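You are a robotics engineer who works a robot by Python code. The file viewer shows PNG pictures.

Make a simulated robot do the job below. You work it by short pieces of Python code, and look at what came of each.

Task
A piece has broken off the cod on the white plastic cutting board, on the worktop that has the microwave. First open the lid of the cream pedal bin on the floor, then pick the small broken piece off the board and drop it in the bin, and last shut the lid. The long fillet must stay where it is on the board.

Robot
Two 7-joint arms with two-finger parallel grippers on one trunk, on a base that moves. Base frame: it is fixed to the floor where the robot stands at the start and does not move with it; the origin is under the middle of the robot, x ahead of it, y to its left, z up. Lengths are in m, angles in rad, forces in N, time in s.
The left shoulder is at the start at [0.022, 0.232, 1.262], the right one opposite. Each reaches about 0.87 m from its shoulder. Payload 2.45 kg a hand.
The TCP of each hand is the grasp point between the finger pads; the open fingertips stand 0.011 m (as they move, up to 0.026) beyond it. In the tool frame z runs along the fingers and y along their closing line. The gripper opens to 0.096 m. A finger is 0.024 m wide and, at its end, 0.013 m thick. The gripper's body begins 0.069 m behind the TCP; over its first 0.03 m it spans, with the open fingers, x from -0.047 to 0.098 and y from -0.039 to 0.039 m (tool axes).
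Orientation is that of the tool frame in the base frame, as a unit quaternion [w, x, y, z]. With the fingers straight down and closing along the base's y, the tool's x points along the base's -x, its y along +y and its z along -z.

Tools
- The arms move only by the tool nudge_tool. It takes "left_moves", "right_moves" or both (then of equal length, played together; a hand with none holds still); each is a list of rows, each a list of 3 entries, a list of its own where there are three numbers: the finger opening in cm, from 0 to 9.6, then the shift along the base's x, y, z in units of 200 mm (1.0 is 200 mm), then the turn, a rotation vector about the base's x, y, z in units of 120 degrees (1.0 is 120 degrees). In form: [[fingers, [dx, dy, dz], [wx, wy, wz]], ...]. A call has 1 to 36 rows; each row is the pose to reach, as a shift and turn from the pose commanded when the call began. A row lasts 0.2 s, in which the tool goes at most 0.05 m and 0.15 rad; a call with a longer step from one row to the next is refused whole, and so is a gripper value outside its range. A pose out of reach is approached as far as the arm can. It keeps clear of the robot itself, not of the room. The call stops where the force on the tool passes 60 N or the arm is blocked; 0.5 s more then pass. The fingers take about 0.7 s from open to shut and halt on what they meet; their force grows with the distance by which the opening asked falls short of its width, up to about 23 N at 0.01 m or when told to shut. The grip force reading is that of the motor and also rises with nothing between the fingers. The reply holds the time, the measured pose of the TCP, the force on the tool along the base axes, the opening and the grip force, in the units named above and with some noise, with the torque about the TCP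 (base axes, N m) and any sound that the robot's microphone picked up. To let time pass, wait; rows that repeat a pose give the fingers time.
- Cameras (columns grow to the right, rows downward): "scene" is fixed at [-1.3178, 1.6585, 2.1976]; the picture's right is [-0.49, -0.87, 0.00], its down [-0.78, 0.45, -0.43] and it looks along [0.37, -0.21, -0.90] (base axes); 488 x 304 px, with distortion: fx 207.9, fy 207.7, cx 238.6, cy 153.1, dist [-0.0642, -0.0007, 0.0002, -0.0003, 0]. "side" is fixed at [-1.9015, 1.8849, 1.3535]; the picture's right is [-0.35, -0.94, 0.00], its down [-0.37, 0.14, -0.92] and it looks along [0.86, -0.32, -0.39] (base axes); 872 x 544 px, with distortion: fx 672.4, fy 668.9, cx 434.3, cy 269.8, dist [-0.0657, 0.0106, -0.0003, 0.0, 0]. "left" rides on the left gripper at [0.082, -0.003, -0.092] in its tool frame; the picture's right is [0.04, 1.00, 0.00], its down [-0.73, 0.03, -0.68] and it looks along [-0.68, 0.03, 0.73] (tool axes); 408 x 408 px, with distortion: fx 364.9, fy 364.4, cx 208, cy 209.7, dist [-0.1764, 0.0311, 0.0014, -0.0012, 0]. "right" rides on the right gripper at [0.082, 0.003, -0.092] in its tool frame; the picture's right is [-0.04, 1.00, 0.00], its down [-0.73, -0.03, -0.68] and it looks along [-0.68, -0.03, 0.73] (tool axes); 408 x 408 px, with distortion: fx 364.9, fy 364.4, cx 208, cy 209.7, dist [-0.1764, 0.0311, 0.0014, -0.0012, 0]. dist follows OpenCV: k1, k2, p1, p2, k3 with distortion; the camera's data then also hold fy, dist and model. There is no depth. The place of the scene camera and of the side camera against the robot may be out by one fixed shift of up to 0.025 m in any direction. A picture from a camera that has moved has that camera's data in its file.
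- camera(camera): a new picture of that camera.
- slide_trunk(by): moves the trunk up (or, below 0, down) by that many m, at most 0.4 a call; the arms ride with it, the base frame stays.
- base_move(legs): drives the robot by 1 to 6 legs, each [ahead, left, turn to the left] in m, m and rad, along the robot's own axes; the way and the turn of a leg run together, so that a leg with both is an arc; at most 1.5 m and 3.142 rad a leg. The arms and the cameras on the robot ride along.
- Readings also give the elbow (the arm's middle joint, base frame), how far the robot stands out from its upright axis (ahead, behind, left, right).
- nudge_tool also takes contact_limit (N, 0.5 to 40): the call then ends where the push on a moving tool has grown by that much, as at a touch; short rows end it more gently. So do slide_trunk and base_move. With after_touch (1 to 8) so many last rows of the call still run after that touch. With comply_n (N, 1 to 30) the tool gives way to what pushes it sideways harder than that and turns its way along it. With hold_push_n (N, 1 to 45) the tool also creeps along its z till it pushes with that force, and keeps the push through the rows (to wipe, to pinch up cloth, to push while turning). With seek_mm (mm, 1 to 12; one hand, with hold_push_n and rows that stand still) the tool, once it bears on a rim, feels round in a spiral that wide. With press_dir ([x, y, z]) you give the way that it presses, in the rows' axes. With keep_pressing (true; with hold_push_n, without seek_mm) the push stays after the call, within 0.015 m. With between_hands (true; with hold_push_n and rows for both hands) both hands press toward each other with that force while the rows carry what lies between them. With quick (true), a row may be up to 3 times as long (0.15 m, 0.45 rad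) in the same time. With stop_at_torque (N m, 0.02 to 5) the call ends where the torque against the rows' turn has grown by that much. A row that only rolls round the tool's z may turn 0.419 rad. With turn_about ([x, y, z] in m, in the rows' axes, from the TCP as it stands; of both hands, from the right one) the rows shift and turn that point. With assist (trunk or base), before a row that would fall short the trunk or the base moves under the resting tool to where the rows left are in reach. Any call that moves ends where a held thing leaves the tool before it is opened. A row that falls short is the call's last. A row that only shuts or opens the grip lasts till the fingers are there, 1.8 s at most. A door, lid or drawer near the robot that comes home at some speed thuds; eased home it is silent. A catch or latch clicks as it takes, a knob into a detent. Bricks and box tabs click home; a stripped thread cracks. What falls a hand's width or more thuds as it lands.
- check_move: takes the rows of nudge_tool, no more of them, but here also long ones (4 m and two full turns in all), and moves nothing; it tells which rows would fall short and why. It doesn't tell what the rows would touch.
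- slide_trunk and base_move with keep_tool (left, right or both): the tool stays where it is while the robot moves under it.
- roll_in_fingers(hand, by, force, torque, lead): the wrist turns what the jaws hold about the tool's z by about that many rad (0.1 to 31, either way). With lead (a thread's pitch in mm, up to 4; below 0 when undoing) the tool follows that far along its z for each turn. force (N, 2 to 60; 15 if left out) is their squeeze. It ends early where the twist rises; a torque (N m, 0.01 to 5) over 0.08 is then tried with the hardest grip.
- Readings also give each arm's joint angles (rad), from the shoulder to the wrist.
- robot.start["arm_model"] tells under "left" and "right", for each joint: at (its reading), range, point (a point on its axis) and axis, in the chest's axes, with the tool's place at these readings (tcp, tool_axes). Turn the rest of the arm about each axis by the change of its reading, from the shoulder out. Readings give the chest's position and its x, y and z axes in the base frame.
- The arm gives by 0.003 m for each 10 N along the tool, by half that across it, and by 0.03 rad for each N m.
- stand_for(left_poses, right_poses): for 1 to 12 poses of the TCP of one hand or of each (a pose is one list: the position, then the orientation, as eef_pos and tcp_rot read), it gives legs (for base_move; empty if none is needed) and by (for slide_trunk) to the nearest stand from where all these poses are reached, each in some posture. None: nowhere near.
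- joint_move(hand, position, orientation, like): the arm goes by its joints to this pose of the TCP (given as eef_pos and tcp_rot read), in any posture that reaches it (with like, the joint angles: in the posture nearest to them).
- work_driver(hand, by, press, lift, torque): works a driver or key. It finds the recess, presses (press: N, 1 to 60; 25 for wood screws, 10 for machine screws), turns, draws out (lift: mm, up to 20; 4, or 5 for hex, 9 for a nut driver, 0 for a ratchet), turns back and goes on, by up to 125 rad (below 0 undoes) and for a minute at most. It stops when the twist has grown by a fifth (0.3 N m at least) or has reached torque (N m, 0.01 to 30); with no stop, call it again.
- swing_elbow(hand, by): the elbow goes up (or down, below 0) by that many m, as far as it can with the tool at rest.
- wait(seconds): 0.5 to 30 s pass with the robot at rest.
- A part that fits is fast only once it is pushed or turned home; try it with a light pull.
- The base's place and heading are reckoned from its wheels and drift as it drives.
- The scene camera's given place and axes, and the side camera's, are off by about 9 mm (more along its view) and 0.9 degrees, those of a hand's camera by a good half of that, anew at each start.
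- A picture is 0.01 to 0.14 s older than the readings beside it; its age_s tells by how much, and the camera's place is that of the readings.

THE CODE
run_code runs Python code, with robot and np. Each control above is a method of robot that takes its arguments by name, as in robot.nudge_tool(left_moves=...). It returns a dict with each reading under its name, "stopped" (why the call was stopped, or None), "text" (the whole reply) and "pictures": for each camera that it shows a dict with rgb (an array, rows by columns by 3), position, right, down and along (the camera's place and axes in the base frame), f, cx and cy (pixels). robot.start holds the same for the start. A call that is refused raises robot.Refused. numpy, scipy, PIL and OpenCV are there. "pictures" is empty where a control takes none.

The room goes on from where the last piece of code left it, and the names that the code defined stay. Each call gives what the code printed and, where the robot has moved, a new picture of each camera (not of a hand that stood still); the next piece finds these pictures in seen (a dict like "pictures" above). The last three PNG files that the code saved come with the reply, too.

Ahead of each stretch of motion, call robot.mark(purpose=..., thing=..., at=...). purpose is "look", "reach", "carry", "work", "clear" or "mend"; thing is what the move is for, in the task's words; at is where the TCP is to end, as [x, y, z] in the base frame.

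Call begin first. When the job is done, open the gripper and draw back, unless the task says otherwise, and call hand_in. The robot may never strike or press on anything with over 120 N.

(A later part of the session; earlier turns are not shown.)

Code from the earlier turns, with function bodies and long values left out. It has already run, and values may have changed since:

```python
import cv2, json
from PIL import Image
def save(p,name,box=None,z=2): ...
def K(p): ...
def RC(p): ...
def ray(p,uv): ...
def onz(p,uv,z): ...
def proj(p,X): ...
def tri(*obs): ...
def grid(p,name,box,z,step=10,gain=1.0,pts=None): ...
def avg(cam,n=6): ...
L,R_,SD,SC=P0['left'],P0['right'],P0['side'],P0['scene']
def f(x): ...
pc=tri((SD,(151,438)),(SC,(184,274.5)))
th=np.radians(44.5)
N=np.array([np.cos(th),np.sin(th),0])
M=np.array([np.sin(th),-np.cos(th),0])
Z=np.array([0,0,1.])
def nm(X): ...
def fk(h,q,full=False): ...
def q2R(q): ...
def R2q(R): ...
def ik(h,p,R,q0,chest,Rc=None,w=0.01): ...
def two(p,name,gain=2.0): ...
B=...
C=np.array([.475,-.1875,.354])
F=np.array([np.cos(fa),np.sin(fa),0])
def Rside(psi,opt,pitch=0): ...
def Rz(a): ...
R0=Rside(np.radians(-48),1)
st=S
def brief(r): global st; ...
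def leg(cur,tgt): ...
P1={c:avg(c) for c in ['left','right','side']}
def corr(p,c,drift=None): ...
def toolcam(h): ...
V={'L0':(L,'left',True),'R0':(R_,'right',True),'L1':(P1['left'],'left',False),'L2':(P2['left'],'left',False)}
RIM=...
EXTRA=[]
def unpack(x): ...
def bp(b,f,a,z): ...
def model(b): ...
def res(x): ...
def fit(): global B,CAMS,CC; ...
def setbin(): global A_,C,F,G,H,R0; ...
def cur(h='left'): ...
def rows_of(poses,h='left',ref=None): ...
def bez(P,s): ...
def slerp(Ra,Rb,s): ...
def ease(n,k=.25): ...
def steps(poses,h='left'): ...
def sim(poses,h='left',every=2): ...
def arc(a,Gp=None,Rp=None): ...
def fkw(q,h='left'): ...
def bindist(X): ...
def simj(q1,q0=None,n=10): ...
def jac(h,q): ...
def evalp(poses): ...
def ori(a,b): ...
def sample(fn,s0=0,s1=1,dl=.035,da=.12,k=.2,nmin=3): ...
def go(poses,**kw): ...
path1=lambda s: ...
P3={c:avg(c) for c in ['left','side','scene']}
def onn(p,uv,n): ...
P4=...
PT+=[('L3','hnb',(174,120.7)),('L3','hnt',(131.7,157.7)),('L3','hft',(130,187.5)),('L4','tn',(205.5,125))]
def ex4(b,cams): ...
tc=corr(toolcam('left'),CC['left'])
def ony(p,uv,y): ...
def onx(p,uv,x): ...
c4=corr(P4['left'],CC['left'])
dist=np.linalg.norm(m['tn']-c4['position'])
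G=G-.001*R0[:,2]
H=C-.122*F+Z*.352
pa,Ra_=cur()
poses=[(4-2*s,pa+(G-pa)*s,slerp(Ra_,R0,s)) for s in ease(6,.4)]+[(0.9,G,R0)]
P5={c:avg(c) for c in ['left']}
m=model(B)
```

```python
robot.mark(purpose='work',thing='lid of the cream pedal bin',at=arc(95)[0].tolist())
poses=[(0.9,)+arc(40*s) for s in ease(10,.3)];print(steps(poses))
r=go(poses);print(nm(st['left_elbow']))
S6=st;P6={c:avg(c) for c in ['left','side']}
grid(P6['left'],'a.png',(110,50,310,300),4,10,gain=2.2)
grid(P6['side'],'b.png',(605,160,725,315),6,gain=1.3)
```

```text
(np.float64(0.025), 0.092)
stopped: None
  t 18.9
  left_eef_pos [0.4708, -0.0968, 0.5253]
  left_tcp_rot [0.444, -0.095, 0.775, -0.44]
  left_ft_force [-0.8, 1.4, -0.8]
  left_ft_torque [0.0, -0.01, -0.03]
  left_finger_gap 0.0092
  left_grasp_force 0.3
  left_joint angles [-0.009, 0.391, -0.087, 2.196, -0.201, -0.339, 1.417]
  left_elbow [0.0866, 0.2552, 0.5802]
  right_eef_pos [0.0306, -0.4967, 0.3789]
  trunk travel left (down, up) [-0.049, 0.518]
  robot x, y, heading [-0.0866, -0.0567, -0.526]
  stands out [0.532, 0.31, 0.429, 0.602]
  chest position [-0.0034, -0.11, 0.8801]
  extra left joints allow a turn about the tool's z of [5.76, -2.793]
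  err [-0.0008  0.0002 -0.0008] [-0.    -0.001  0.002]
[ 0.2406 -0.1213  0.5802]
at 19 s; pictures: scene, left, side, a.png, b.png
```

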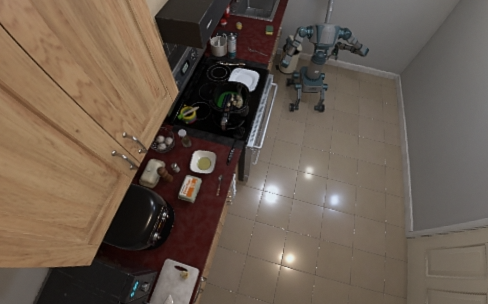

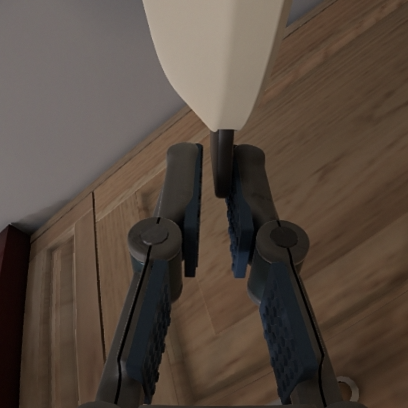

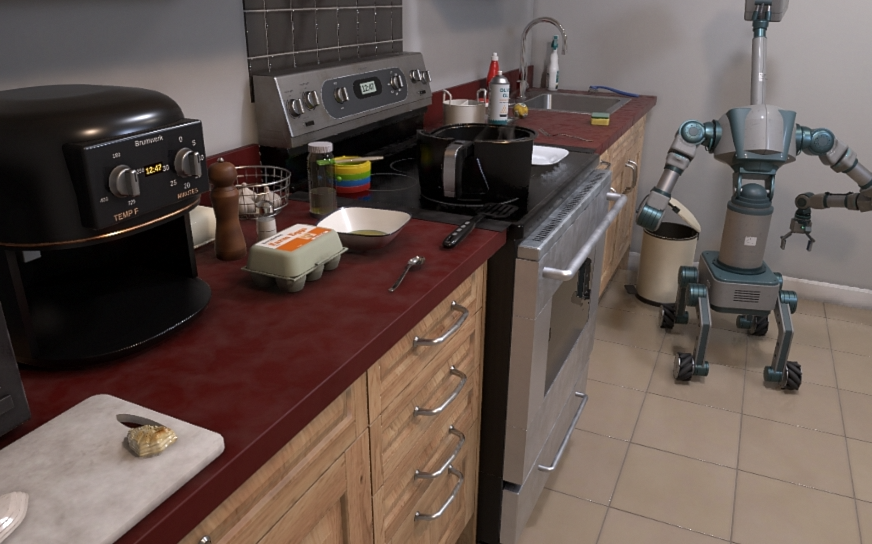

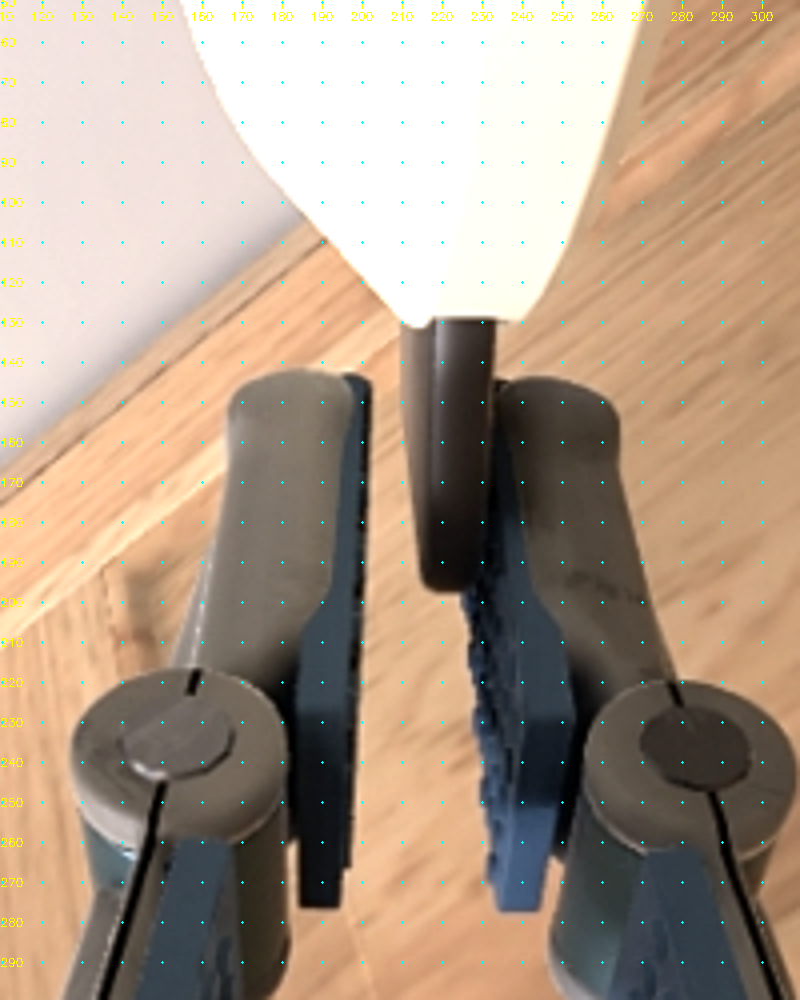

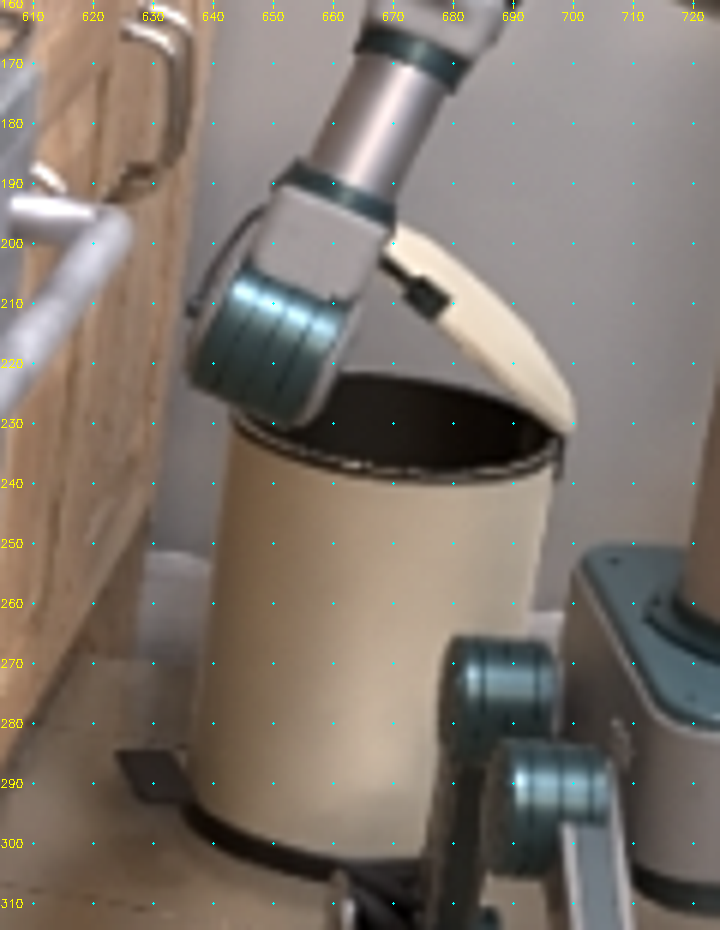

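```python
H=H-.0015*Z
robot.mark(purpose='work',thing='lid of the cream pedal bin',at=arc(100)[0].tolist())
poses=[(0.9,)+arc(40+40*s) for s in ease(10,.25)]
r=go(poses);P7={c:avg(c,3) for c in ['left']}
grid(P7['left'],'c.png',(110,50,310,300),3,10,gain=1.5)
if r['stopped'] is None and np.linalg.norm(r['left_ft_force'])<5:
    poses=[(0.9,)+arc(a) for a in np.arange(82,102.1,2)]
    r=go(poses,contact_limit=4);print(r['text'][:300])
S8=st;P8={c:avg(c) for c in ['left','side']}
def ang(p): v=p-H;return np.degrees(np.arctan2(v[2],v@F))
print(ang(cur()[0])-ang(G))
grid(P8['left'],'a.png',(110,50,310,300),4,10,gain=1.5)
grid(P8['side'],'b.png',(615,140,745,315),5,gain=1.3)
```

```text
stopped: None
  t 21.9
  left_eef_pos [0.4116, -0.246, 0.6167]
  left_tcp_rot [0.546, 0.109, 0.812, -0.177]
  left_ft_force [-0.5, 0.3, -0.8]
  left_ft_torque [-0.02, -0.04, -0.02]
  left_finger_gap 0.0092
  left_grasp_force 0.0
  left_joint angles [0.403, 0.094, -0.644, 2.313, -0.721, -1.206, 0.817]
  left_elbow [0.1331, 0.0963, 0.5295]
  right_eef_pos [0.0304, -0.4968, 0.3788]
  trunk travel left (down, up) [-0.049, 0.518]
  robot x, y, heading [-0.0865, -0.0567, -0.526]
  stands out [0.556, 0.31, 0.322, 0.603]
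  chest position [-0.0029, -0.1126, 0.8806]
  extra left joints allow a turn about the tool's z of [5.934, -1.047]
  err [ 0.0013  0.0006 -0.0002] [0.007 0.002 0.003]
stopped: stopped in row 9 (left hand): the force on the tool changed by as much as was asked; the commanded pose now lies on the row's line, as far along as the tool got
  t 25.8
  left_eef_pos [0.3819, -0.3142, 0.6197]
  left_tcp_rot [0.571, 0.187, 0.796, -0.071]
  left_ft_force [0.9, 0.4, 0.7]
  left_ft_torque [-0.05, -0.02, 0.05]
  left_finger_gap 0.0092
  left_grasp_force 0.6
  left_joint angles [0.518, -0.075, -0.817, 2.105, -0.962, -1.335, 0.667]
  left_elbow [0.1333, 0.0252, 0.5302]
  right_eef_pos [0.0305, -0.4968, 0.3788]
  trunk travel left (down, up) [-0.049, 0.518]
  robot x, y, heading [-0.0865, -0.0567, -0.526]
  stands out [0.565, 0.31, 0.294, 0.603]
  chest position [-0.0028, -0.1129, 0.8804]
  extra left joints allow a turn about the tool's z of [5.76, -1.222]
  extra stopped in row 9 (left hand) the force on the tool changed by as much as was asked; the commanded pose now lies on the row's line, as far along as the tool got
  err [0.0107 0.0278 0.0053] [-0.102  0.039 -0.002]
t: 25.8
left_eef_pos: [0.3819, -0.3142, 0.6197]
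left_tcp_rot: [0.571, 0.187, 0.796, -0.071]
left_ft_force: [0.9, 0.4, 0.7]
left_ft_torque: [-0.05, -0.02, 0.05]
left_finger_gap: 0.0092
left_grasp_force: 0.6
left_joint angles: [0.518, -0.075, -0.817, 2.105, -0.962, -1.335, 0.667]
left_elbow: [0.1333, 
95.58293475961868
at 26 s; pictures: scene, left, side, c.png, a.png, b.png
```

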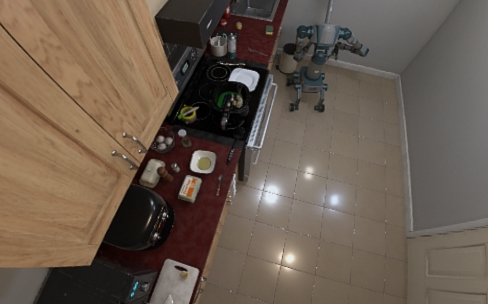

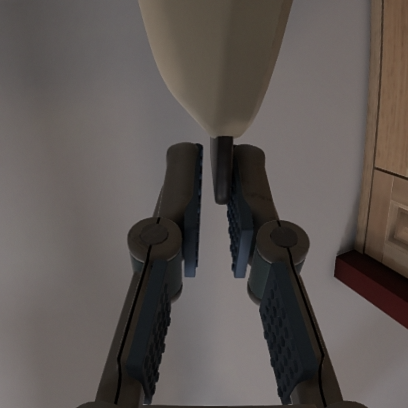

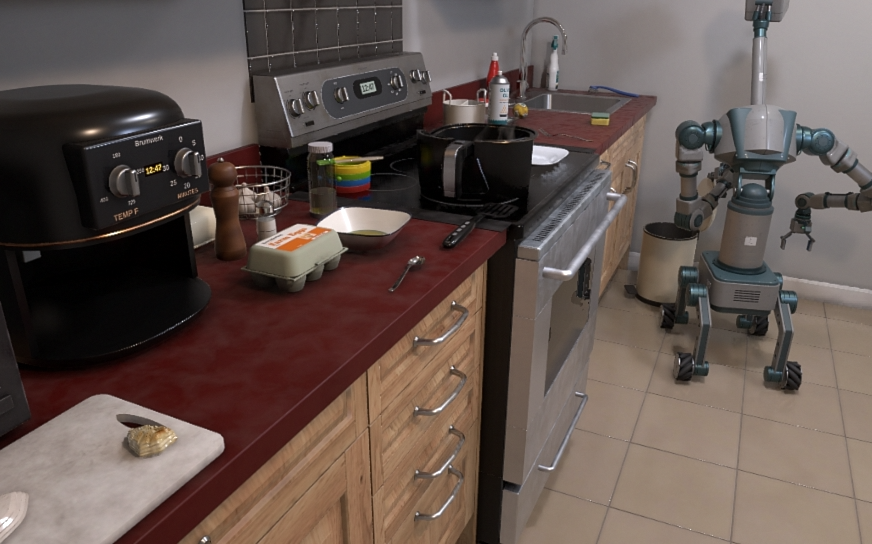

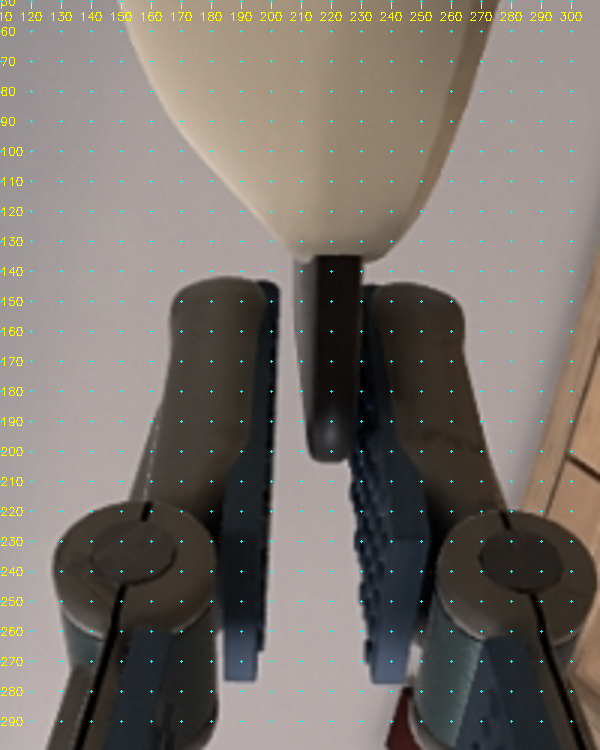

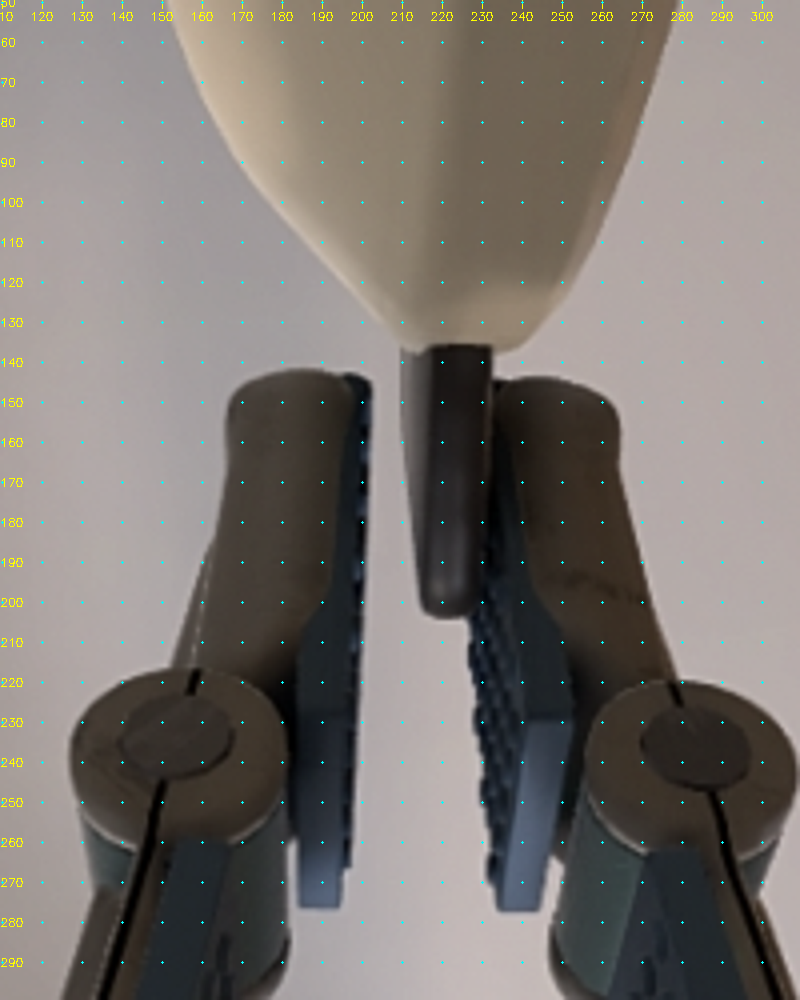

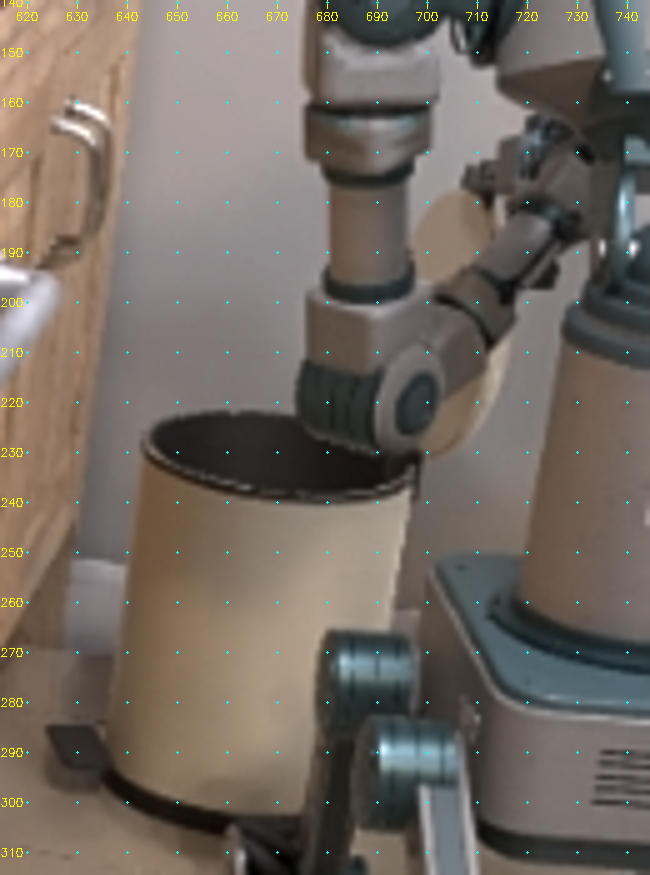

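```python
GO,RO=cur();QO=np.array(st['left_joint angles'])
def topview(p,c,z,name,half=.06,px=600,gain=1.2):
    g=np.linspace(-half,half,px);U,W=np.meshgrid(g,-g)
    X=np.array([c[0],c[1],z])+U[...,None]*M+W[...,None]*N
    uv=proj(p,X.reshape(-1,3)).reshape(px,px,2).astype(np.float32)
    a=cv2.remap(np.clip(p['rgb']*gain,0,255).astype(np.uint8),uv[...,0],uv[...,1],cv2.INTER_CUBIC)
    stp=.01 if half<.1 else .05
    for u in np.arange(-half,half,stp):
        for w in np.arange(-half,half,stp): cv2.circle(a,(int((u+half)/2/half*px),int((w+half)/2/half*px)),1,(0,255,255),-1)
    cv2.circle(a,(px//2,px//2),3,(255,0,0),-1)
    if name: Image.fromarray(a).save(name)
    return a
PC=pc[0]
Image.fromarray(np.hstack([topview(SD,PC,.932,None),topview(SC,PC,.932,None)])).save('a.png')
print(nm(PC))
for uv,z in [((140,456),.922),((157,453),.922),((176,440),.925),((129,444),.924),((129,429),.938),((146,425),.938),((168,428),.938),((140,441),.938)]: print(uv,nm(onz(SD,uv,z)))
a=np.hstack([P1['side']['rgb'][210:315,615:700],P8['side']['rgb'][210:315,615:700]]);Image.fromarray(a).resize((170*7,105*7),Image.BICUBIC).save('b.png')
g=lambda p:p['rgb'][240:300,620:655].astype(np.float32).mean(2);print(cv2.phaseCorrelate(g(P1['side']),g(P8['side'])))
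topview(SC,(PC+.3*M),.915,'c.png',half=.6,px=800)
```

```text
[ 0.4661 -2.3006  0.9318]
(140, 456) [ 0.4576 -2.3151  0.922 ]
(157, 453) [ 0.4457 -2.3039  0.922 ]
(176, 440) [ 0.4405 -2.2821  0.925 ]
(129, 444) [ 0.4805 -2.3077  0.924 ]
(129, 429) [ 0.4833 -2.3018  0.938 ]
(146, 425) [ 0.4727 -2.2889  0.938 ]
(168, 428) [ 0.4482 -2.2827  0.938 ]
(140, 441) [ 0.4575 -2.3113  0.938 ]
((-0.016009563257483705, 0.027820439191991397), 0.7847567158716696)
at 26 s; pictures: a.png, b.png, c.png
```

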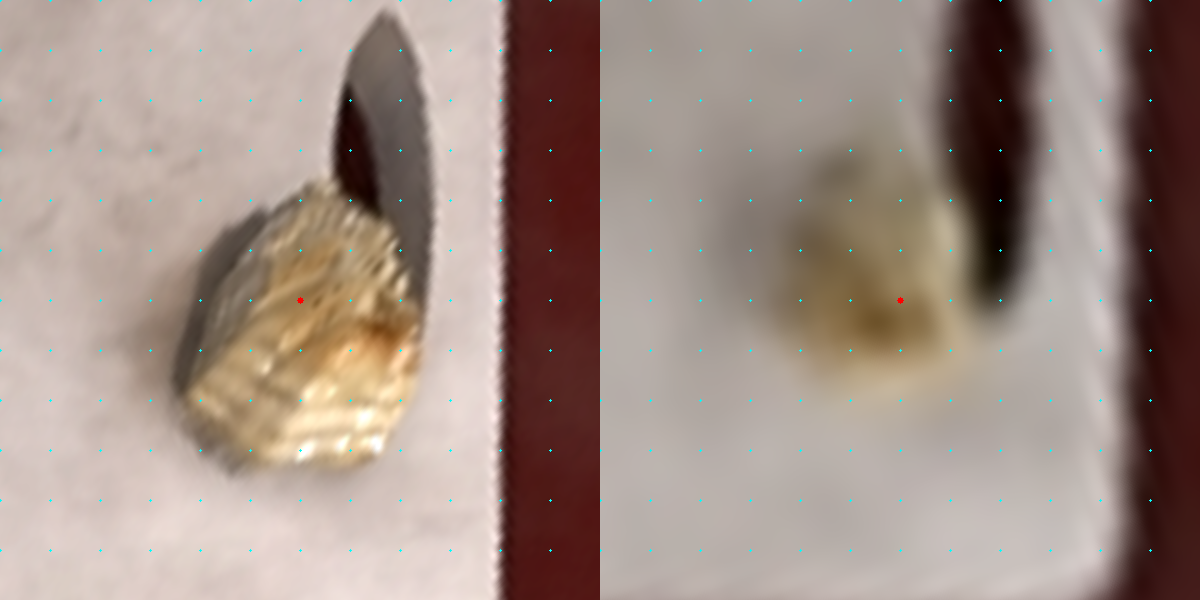

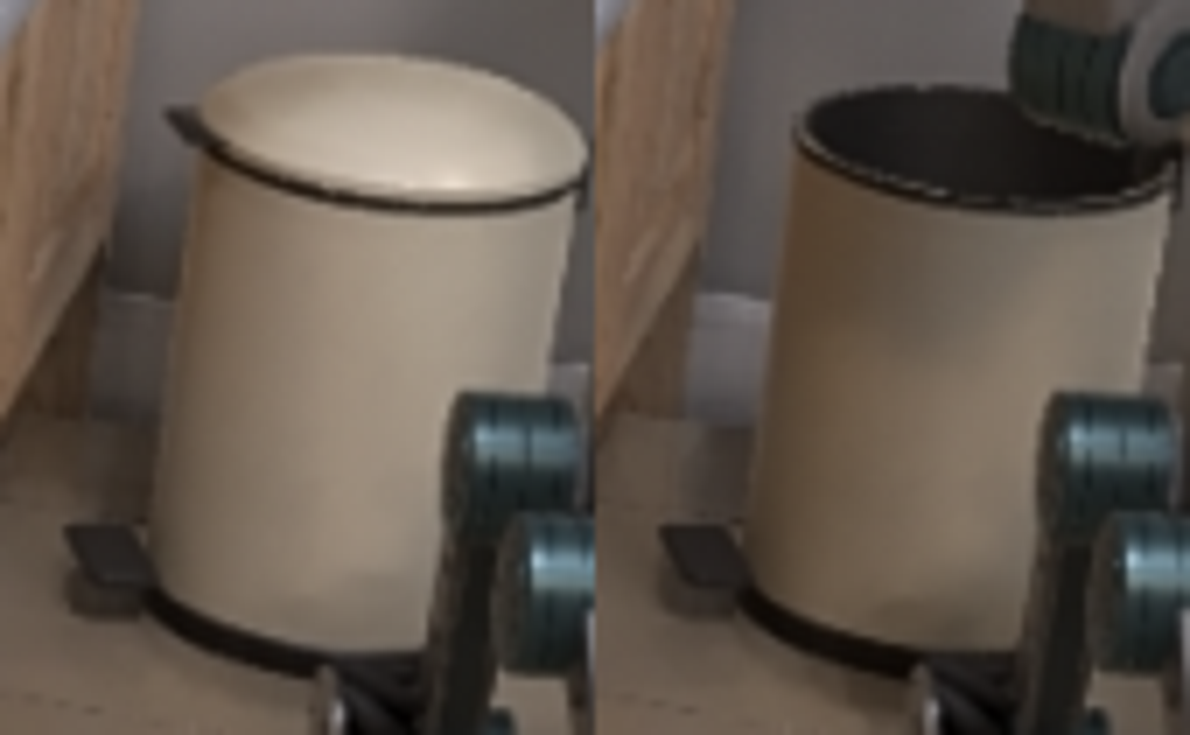

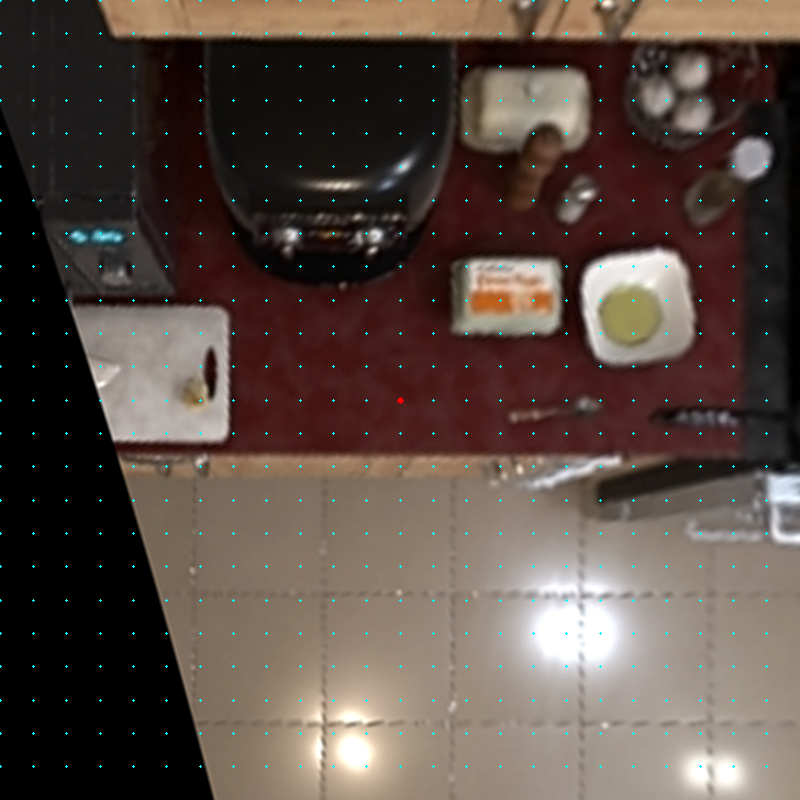

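```python
pa,Ra_=cur();pe=pa-.07*Ra_[:,2]+.025*Z
robot.mark(purpose='clear',thing='lid of the cream pedal bin',at=pe.tolist())
poses=[(3,pa,Ra_)]+[(3+2*s,pa+(pe-pa)*s,Ra_) for s in ease(5,.4)]
r=go(poses)
S9=st;P9={c:avg(c) for c in ['left','side']}
```

```text
stopped: None
  t 27.6
  left_eef_pos [0.321, -0.2932, 0.6687]
  left_tcp_rot [0.571, 0.188, 0.797, -0.069]
  left_ft_force [-0.7, -0.1, -0.1]
  left_ft_torque [0.0, -0.03, -0.02]
  left_finger_gap 0.0484
  left_grasp_force 0.0
  left_joint angles [0.449, -0.133, -0.965, 2.278, -1.096, -1.482, 0.546]
  left_elbow [0.0963, 0.0173, 0.5387]
  right_eef_pos [0.0304, -0.4968, 0.3787]
  trunk travel left (down, up) [-0.049, 0.518]
  robot x, y, heading [-0.0865, -0.0567, -0.526]
  stands out [0.502, 0.311, 0.293, 0.603]
  chest position [-0.0033, -0.1131, 0.8806]
  extra left joints allow a turn about the tool's z of [3.84, -0.873]
  err [ 0.0009 -0.0019  0.0004] [0.004 0.    0.001]
at 28 s; pictures: scene, left, side
```

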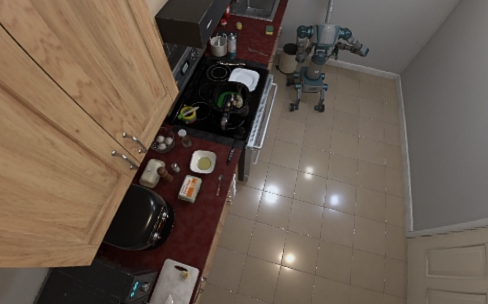

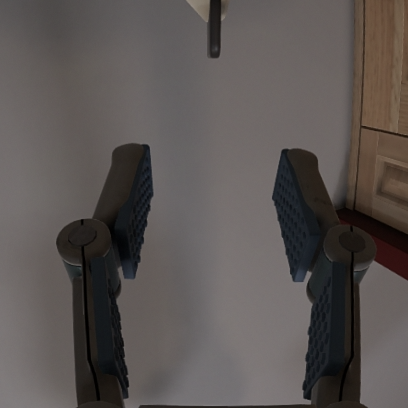

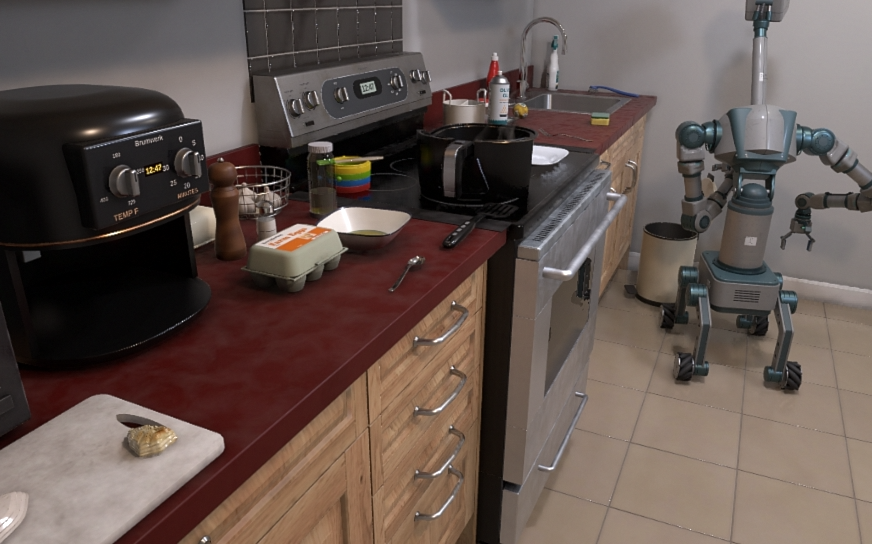

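```python
robot.mark(purpose='reach',thing='small broken piece of cod',at=(PC+.015*Z).tolist())
r=robot.slide_trunk(by=0.4);brief(r)
S10=st;P10={c:avg(c) for c in ['side','scene','right']}
def Rdown(psi,tilt=0):
    d=np.array([np.cos(psi),np.sin(psi),0]);y=np.array([-d[1],d[0],0]);z=-Z*np.cos(tilt)+d*np.sin(tilt);return np.array([np.cross(y,z),y,z]).T
def moved(tgt):
    x,y,h=st['robot x, y, heading'];D=Rz(tgt[2]-h);T=lambda p:D@(np.array(p)-[x,y,0])+[tgt[0],tgt[1],0]
    return T,D
def stand(n,m,hd): b=n*N+m*M;return [float(b[0]),float(b[1]),float(np.radians(hd))]
for tg in[(-.07,-2.22,30),(-.1,-2.25,30),(-.06,-2.2,40)]:
  for tilt in(0,12):
    T,D=moved(stand(*tg));ch=T(st['chest position']);Rc=D@np.array(st['chest axes']).T;pa,Ra_=cur();pa=T(pa);Ra_=D@Ra_
    q=np.array(st['left_joint angles']);Rg=Rdown(th,np.radians(tilt));hov=PC+.015*Z-.09*Rg[:,2];es=[]
    for s in np.linspace(.1,1,10): q,e,J=ik('left',pa+(hov-pa)*s,slerp(Ra_,Rg,s),q,ch,Rc);es.append(e)
    print(tg,tilt,'from',nm(pa).round(2),q.round(2),round(max(es),3),nm(J[3]).round(2))
    q,e,J=ik('left',PC+.015*Z,Rg,q,ch,Rc);print('     ',q.round(2),round(e,3),nm(J[3]).round(2))
```

```text
stopped: None
  t 32.8
  left_eef_pos [0.3203, -0.2931, 1.0676]
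  left_tcp_rot [0.572, 0.187, 0.796, -0.069]
  left_ft_force [-0.3, 0.3, 0.6]
  left_ft_torque [0.0, 0.03, -0.05]
  left_finger_gap 0.0484
  left_grasp_force 0.0
  left_joint angles [0.251, -0.072, -0.852, 2.066, -0.853, -1.487, 0.663]
  left_elbow [0.1106, 0.0395, 0.9565]
  right_eef_pos [0.0314, -0.4956, 0.7778]
  trunk travel left (down, up) [-0.449, 0.118]
  robot x, y, heading [-0.0866, -0.0567, -0.526]
  stands out [0.503, 0.311, 0.293, 0.574]
  chest position [-0.0866, -0.0646, 1.2808]
(-0.07, -2.22, 30) 0 from [ 0.39 -2.1   1.07] [ 0.74 -0.38  0.41  1.58 -0.66 -1.99 -0.2 ] 0.073 [ 0.21 -2.26  1.06]
      [ 0.59 -0.38  0.38  1.61 -0.58 -1.99 -0.15] 0.017 [ 0.17 -2.27  1.03]
(-0.07, -2.22, 30) 12 from [ 0.39 -2.1   1.07] [ 0.5  -0.38  0.2   1.93 -0.55 -1.99 -0.14] 0.045 [ 0.15 -2.27  1.01]
      [ 0.46 -0.38  0.26  1.81 -0.5  -1.91 -0.12] 0.0 [ 0.14 -2.28  1.01]
(-0.1, -2.25, 30) 0 from [ 0.36 -2.13  1.07] [ 0.85 -0.38  0.43  1.4  -0.65 -1.99 -0.11] 0.053 [ 0.2  -2.29  1.09]
      [ 0.69 -0.38  0.37  1.47 -0.58 -1.99 -0.07] 0.0 [ 0.17 -2.29  1.05]
(-0.1, -2.25, 30) 12 from [ 0.36 -2.13  1.07] [ 0.61 -0.38  0.2   1.77 -0.55 -1.99 -0.07] 0.031 [ 0.15 -2.3   1.03]
      [ 0.54 -0.37  0.25  1.65 -0.5  -1.86 -0.03] 0.0 [ 0.13 -2.3   1.02]
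(-0.06, -2.2, 40) 0 from [ 0.41 -2.16  1.07] [ 0.72 -0.38  0.2   1.48 -0.5  -1.99 -0.1 ] 0.073 [ 0.2  -2.29  1.06]
      [ 0.59 -0.38  0.19  1.5  -0.47 -1.99 -0.09] 0.016 [ 0.17 -2.29  1.03]
(-0.06, -2.2, 40) 12 from [ 0.41 -2.16  1.07] [ 0.5  -0.38  0.05  1.84 -0.46 -1.99 -0.09] 0.043 [ 0.15 -2.29  1.02]
      [ 0.47 -0.37  0.09  1.71 -0.42 -1.91 -0.07] 0.0 [ 0.14 -2.29  1.01]
at 33 s; pictures: scene, right, left, side
```

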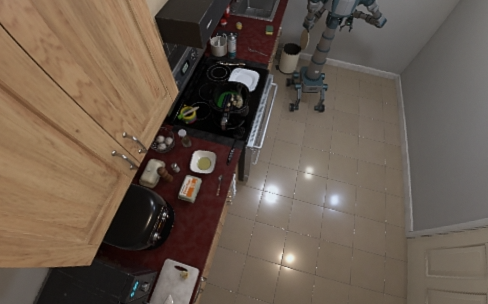

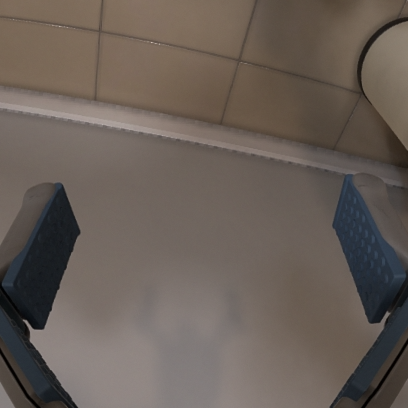

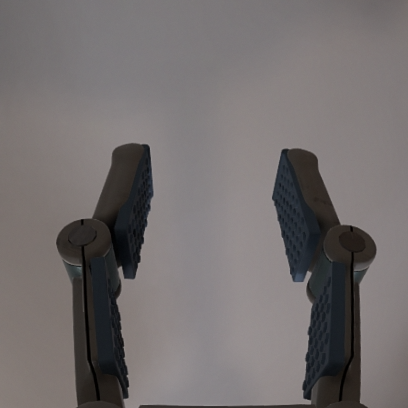

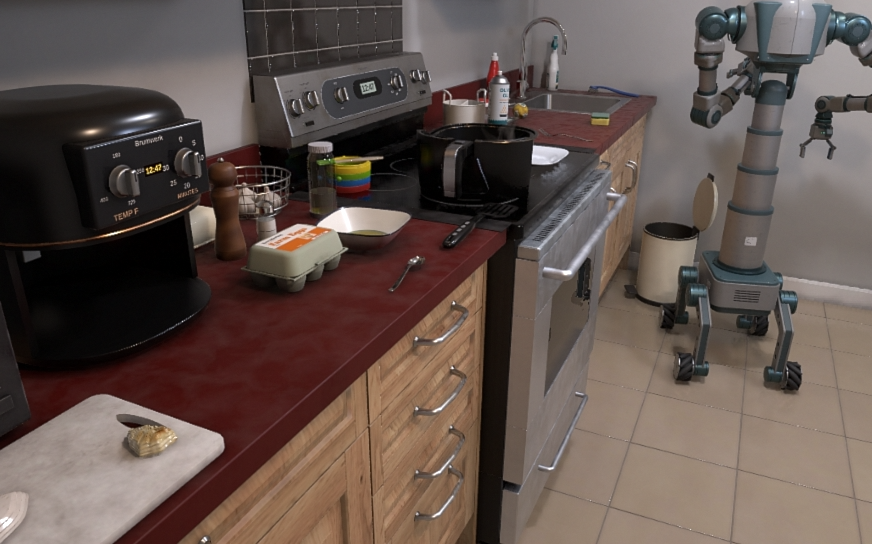

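```python
for tg in[(-.15,-2.25,30),(-.19,-2.25,30),(-.17,-2.25,20),(-.17,-2.2,25)]:
  for tilt in(8,15):
    T,D=moved(stand(*tg));ch=T(st['chest position']);Rc=D@np.array(st['chest axes']).T;pa,Ra_=cur();pa=T(pa);Ra_=D@Ra_
    q=np.array(st['left_joint angles']);Rg=Rdown(th,np.radians(tilt));hov=PC+.015*Z-.08*Rg[:,2];es=[]
    for s in np.linspace(.1,1,10): q,e,J=ik('left',pa+(hov-pa)*s,slerp(Ra_,Rg,s),q,ch,Rc);es.append(e)
    print(tg,tilt,'from',nm(pa).round(2),q.round(2),round(max(es),3),nm(J[3]).round(2))
    q,e,J=ik('left',PC+.015*Z,Rg,q,ch,Rc);print('     ',q.round(2),round(e,3),nm(J[3]).round(2))
def trace(c,legs):
    c=np.array(c,float)
    for l in legs:
        for i in range(40):
            c[2]+=l[2]/80;c[:2]+=Rz(c[2])[:2,:2]@np.array(l[:2])/40;c[2]+=l[2]/80
            if i%8==7: print(nm([c[0],c[1],0])[:2].round(2),round(np.degrees(c[2])))
c0=st['robot x, y, heading'];w1=stand(-.24,-1.3,-20);w2=stand(-.17,-2.23,25)
legs=[leg(c0,w1),leg(w1,w2)];print(legs);trace(c0,legs)
```

```text
(-0.15, -2.25, 30) 8 from [ 0.31 -2.13  1.07] [ 0.83 -0.38  0.37  1.48 -0.62 -1.99 -0.1 ] 0.002 [ 0.14 -2.29  1.08]
      [ 0.75 -0.36  0.41  1.36 -0.57 -1.8  -0.06] 0.0 [ 0.13 -2.3   1.06]
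(-0.15, -2.25, 30) 15 from [ 0.31 -2.13  1.07] [ 0.69 -0.3   0.18  1.64 -0.45 -1.99  0.  ] 0.001 [ 0.13 -2.31  1.05]
      [ 0.63 -0.27  0.22  1.48 -0.41 -1.77  0.04] 0.0 [ 0.12 -2.33  1.03]
(-0.19, -2.25, 30) 8 from [ 0.27 -2.13  1.07] [ 0.88 -0.17  0.17  1.28 -0.31 -1.99  0.11] 0.001 [ 0.14 -2.34  1.09]
      [ 0.82 -0.16  0.19  1.14 -0.28 -1.79  0.14] 0.0 [ 0.13 -2.35  1.07]
(-0.19, -2.25, 30) 15 from [ 0.27 -2.13  1.07] [ 0.77 -0.05 -0.04  1.46 -0.09 -1.97  0.27] 0.0 [ 0.13 -2.38  1.06]
      [ 0.72 -0.04 -0.03  1.28 -0.09 -1.74  0.28] 0.0 [ 0.12 -2.39  1.04]
(-0.17, -2.25, 20) 8 from [ 0.26 -2.05  1.07] [ 0.86 -0.32  0.58  1.59 -0.72 -1.99 -0.22] 0.001 [ 0.15 -2.25  1.08]
      [ 0.78 -0.31  0.63  1.47 -0.65 -1.8  -0.17] 0.0 [ 0.13 -2.27  1.06]
(-0.17, -2.25, 20) 15 from [ 0.26 -2.05  1.07] [ 0.71 -0.26  0.41  1.73 -0.55 -1.99 -0.12] 0.001 [ 0.13 -2.28  1.04]
      [ 0.64 -0.24  0.46  1.57 -0.49 -1.78 -0.07] 0.0 [ 0.12 -2.29  1.03]
(-0.17, -2.2, 25) 8 from [ 0.27 -2.04  1.07] [ 0.87 -0.3   0.57  1.55 -0.69 -1.99 -0.28] 0.001 [ 0.15 -2.24  1.08]
      [ 0.78 -0.29  0.62  1.43 -0.62 -1.8  -0.23] 0.0 [ 0.14 -2.25  1.06]
(-0.17, -2.2, 25) 15 from [ 0.27 -2.04  1.07] [ 0.72 -0.23  0.4   1.7  -0.51 -1.99 -0.17] 0.001 [ 0.13 -2.26  1.05]
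      [ 0.65 -0.22  0.45  1.54 -0.45 -1.77 -0.13] 0.0 [ 0.12 -2.27  1.03]
[[-1.2492100971481976, 0.3173708485283719, 0.17693414960113413], [-0.5851965545162174, 0.7572779323930126, 0.7853981633974483]]
[-0.11 -0.28] -28
[-0.13 -0.53] -26
[-0.16 -0.79] -24
[-0.19 -1.05] -22
[-0.24 -1.3 ] -20
[-0.17 -1.48] -11
[-0.12 -1.66] -2
[-0.11 -1.85] 7
[-0.12 -2.04] 16
[-0.17 -2.23] 25
at 33 s; pictures: none, as the robot has not moved
```

```python
c0=st['robot x, y, heading'];BIN_STAND=list(c0);w1=stand(-.27,-1.2,-8);w2=stand(-.175,-2.25,30)
legs=[leg(c0,w1),leg(w1,w2)];print(legs);trace(c0,legs)
robot.mark(purpose='reach',thing='small broken piece of cod',at=(PC+.015*Z).tolist())
r=robot.base_move(legs=legs);brief(r);print(w2)
S11=st;P11={c:avg(c) for c in ['side','scene','right','left']}
```

```text
[[-1.138491025757968, 0.37659016962608727, 0.3863736598404537], [-0.5096033779686484, 0.9452433664490578, 0.6632251157578452]]
[-0.1  -0.26] -26
[-0.11 -0.5 ] -21
[-0.15 -0.74] -17
[-0.2  -0.97] -12
[-0.27 -1.2 ] -8
[-0.2 -1.4] 0
[-0.15 -1.61] 7
[-0.13 -1.82] 15
[-0.14 -2.04] 22
[-0.17 -2.25] 30
stopped: None
  t 43.8
  left_eef_pos [-1.2834, 1.7106, 1.0676]
  left_tcp_rot [0.53, -0.239, 0.781, 0.227]
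  left_ft_force [0.8, 0.4, 0.3]
  left_ft_torque [0.01, 0.03, -0.06]
  left_finger_gap 0.0484
  left_grasp_force 0.0
  left_joint angles [0.253, -0.073, -0.853, 2.066, -0.855, -1.489, 0.66]
  left_elbow [-1.672, 1.69, 0.9592]
  right_eef_pos [-1.2476, 1.3573, 0.7796]
  trunk travel left (down, up) [-0.449, 0.118]
  robot x, y, heading [-1.6845, 1.469, 0.526]
  stands out [0.502, 0.309, 0.297, 0.57]
  chest position [-1.6824, 1.4708, 1.2809]
  extra cut short leg 2
[-1.7018646732766463, 1.4821543893444347, 0.5235987755982988]
at 44 s; pictures: scene, right, left, side
```

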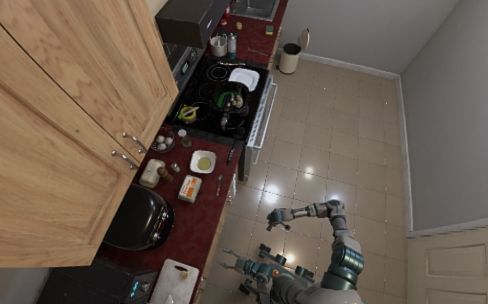

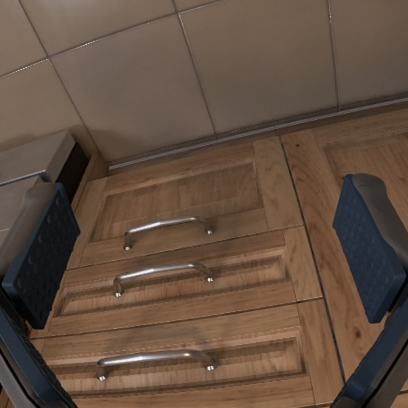

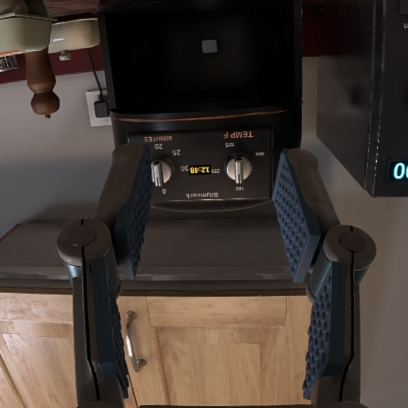

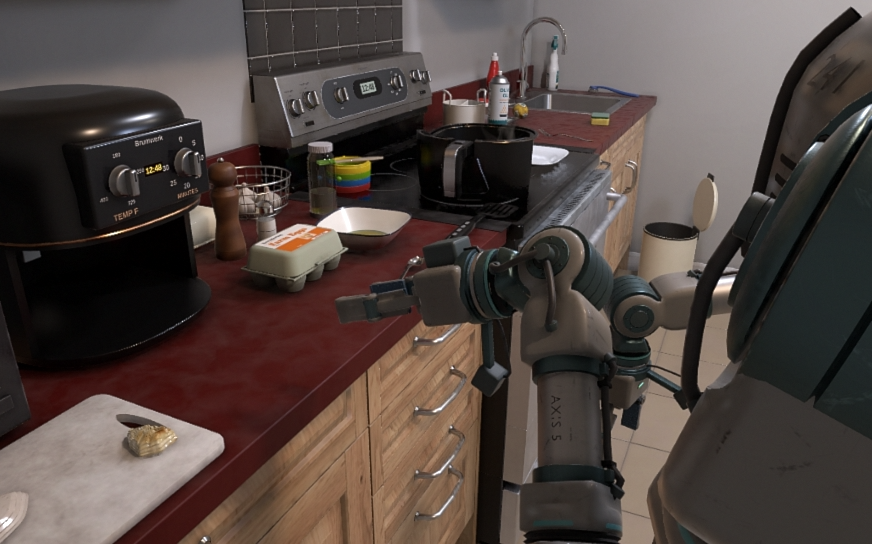

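```python
print(S11['text'])
pa,Ra_=cur();tips=np.array([[0,s*.029,.023] for s in(-1,1)])@Ra_.T+pa
grid(P11['side'],'a.png',(310,250,530,410),5,10,gain=1.6,pts=list(tips)+[P11['left']['position']])
grid(P11['scene'],'b.png',(205,235,275,290),14,5,gain=1.6,pts=tips)
```

```text
t: 43.8
left_eef_pos: [-1.2834, 1.7106, 1.0676]
left_tcp_rot: [0.53, -0.239, 0.781, 0.227]
left_ft_force: [0.8, 0.4, 0.3]
left_ft_torque: [0.01, 0.03, -0.06]
left_finger_gap: 0.0484
left_grasp_force: 0.0
left_joint angles: [0.253, -0.073, -0.853, 2.066, -0.855, -1.489, 0.66]
left_elbow: [-1.672, 1.69, 0.9592]
right_eef_pos: [-1.2476, 1.3573, 0.7796]
right_tcp_rot: [-0.004, -0.259, 0.966, -0.001]
right_ft_force: [-0.5, 0.5, 0.0]
right_ft_torque: [-0.02, -0.02, -0.01]
right_finger_gap: 0.0961
right_grasp_force: 0.1
right_joint angles: [0.093, 0.895, -0.621, 1.915, 0.764, -1.422, 0.66]
right_elbow: [-1.3843, 1.0758, 1.0556]
trunk travel left (down, up): [-0.449, 0.118]
robot x, y, heading: [-1.6845, 1.469, 0.526]
stands out: [0.502, 0.309, 0.297, 0.57]
chest position: [-1.6824, 1.4708, 1.2809]
chest axes: [[0.8655, 0.5008, -0.0086], [-0.5008, 0.8656, -0.0013], [0.0069, 0.0054, 1.0]]
cut short: leg 2
at 44 s; pictures: a.png, b.png
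```

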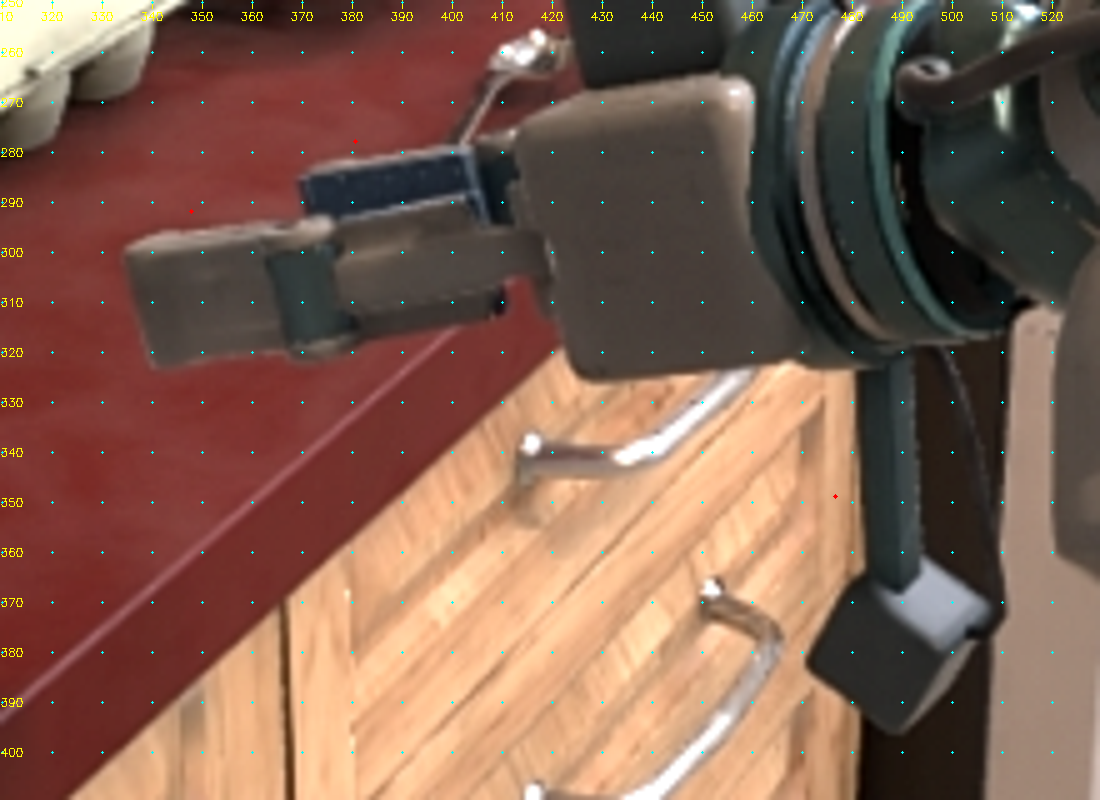

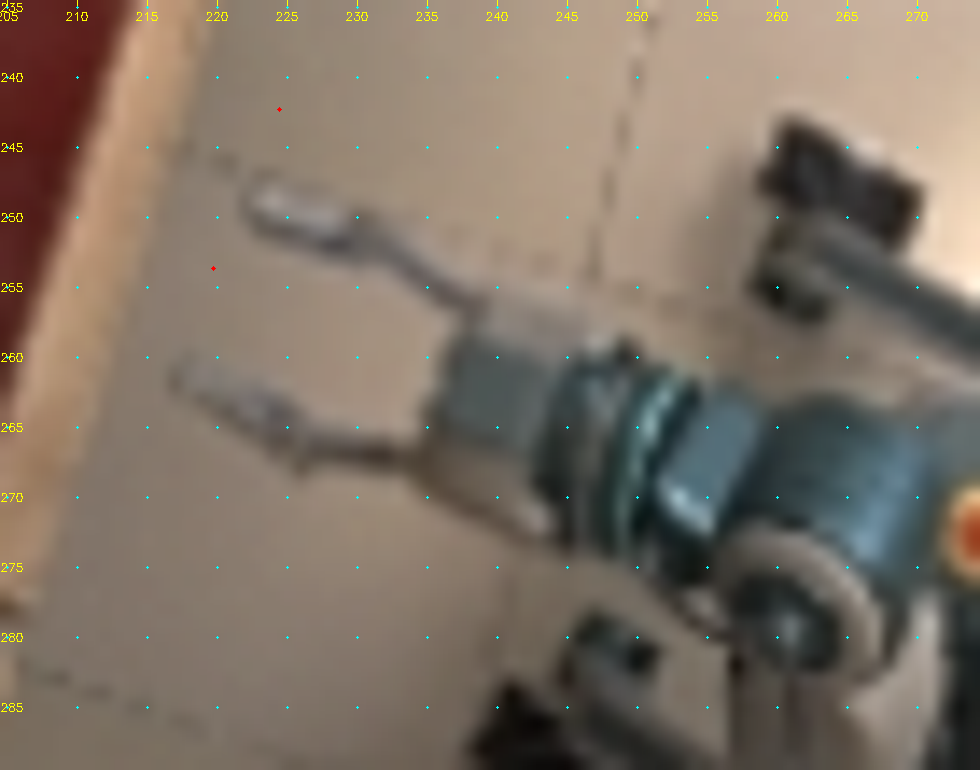

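```python
f1=tri((SD,(338,309)),(SC,(217,261)));f2=tri((SD,(373,294)),(SC,(222,248.8)));print(f1,f2,tips)
off=tips.mean(0)-(f1[0]+f2[0])/2;print('off',off,nm(off))
PC2=PC+off;print(PC2,nm(PC2))
Rg=Rdown(th,np.radians(15));hov=PC2+.015*Z-.075*Rg[:,2]
pa,Ra_=cur()
path2=lambda s:(4.85+(7-4.85)*s,bez([pa,hov-.045*Rg[:,2]-.03*N,hov],s),slerp(Ra_,Rg,s))
poses=sample(path2,da=.13);print(len(poses));sim(poses)
print(robot.check_move(left_moves=rows_of(poses+[(7,PC2+.015*Z,Rg)]))['text'])
def camat(p,R):
    t=corr(toolcam('left'),CC['left']);q=dict(t);q['position']=p+R@t['position'];q['right'],q['down'],q['along']=(R@RC(t)).T;return q
for g,p,R in poses[-6:]: print(proj(camat(p,R),PC2))
```

```text
(array([-1.309 ,  1.7696,  1.0585]), [0.0059, 0.0059]) (array([-1.2711,  1.7227,  1.0506]), [0.0054, 0.0054]) [[-1.249   1.7019  1.057 ]
 [-1.2847  1.7473  1.0628]]
off [ 0.0232 -0.0216  0.0053] [0.0014 0.0317 0.0053]
[-1.2568  1.946   0.9372] [ 0.4675 -2.2689  0.9372]
10
0 [-1.284  1.723  1.068] [ 0.26 -0.07 -0.82  2.07 -0.81 -1.5   0.64] 0.0 elb [-1.67  1.69  0.96] n -0.0 wr n 0.1 hand n 0.321 r 2.528
2 [-1.289  1.786  1.066] [ 0.32 -0.05 -0.61  2.1  -0.57 -1.6   0.51] 0.0 elb [-1.66  1.71  0.96] n 0.02 wr n 0.16 hand n 0.361 r 2.578
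4 [-1.289  1.853  1.059] [ 0.44 -0.06 -0.38  2.02 -0.33 -1.76  0.38] 0.0 elb [-1.62  1.74  0.98] n 0.06 wr n 0.23 hand n 0.406 r 2.63
6 [-1.284  1.903  1.046] [ 0.58 -0.06 -0.2   1.82 -0.18 -1.9   0.32] 0.0 elb [-1.59  1.76  1.01] n 0.1 wr n 0.31 hand n 0.441 r 2.665
8 [-1.273  1.929  1.028] [ 0.72 -0.07 -0.09  1.56 -0.11 -1.99  0.3 ] 0.0 elb [-1.56  1.78  1.04] n 0.14 wr n 0.38 hand n 0.469 r 2.678
9 [-1.271  1.932  1.025] [ 0.75 -0.12 -0.02  1.5  -0.18 -1.99  0.24] 0.001 elb [-1.55  1.77  1.05] n 0.14 wr n 0.39 hand n 0.476 r 2.679
every row is in reach
[[285.3758  20.5289]]
[[256.3126  37.7006]]
[[233.7276  53.9399]]
[[218.6982  69.8668]]
[[212.6314  83.7494]]
[[212.0848  89.697 ]]
at 44 s; pictures: scene, side
```

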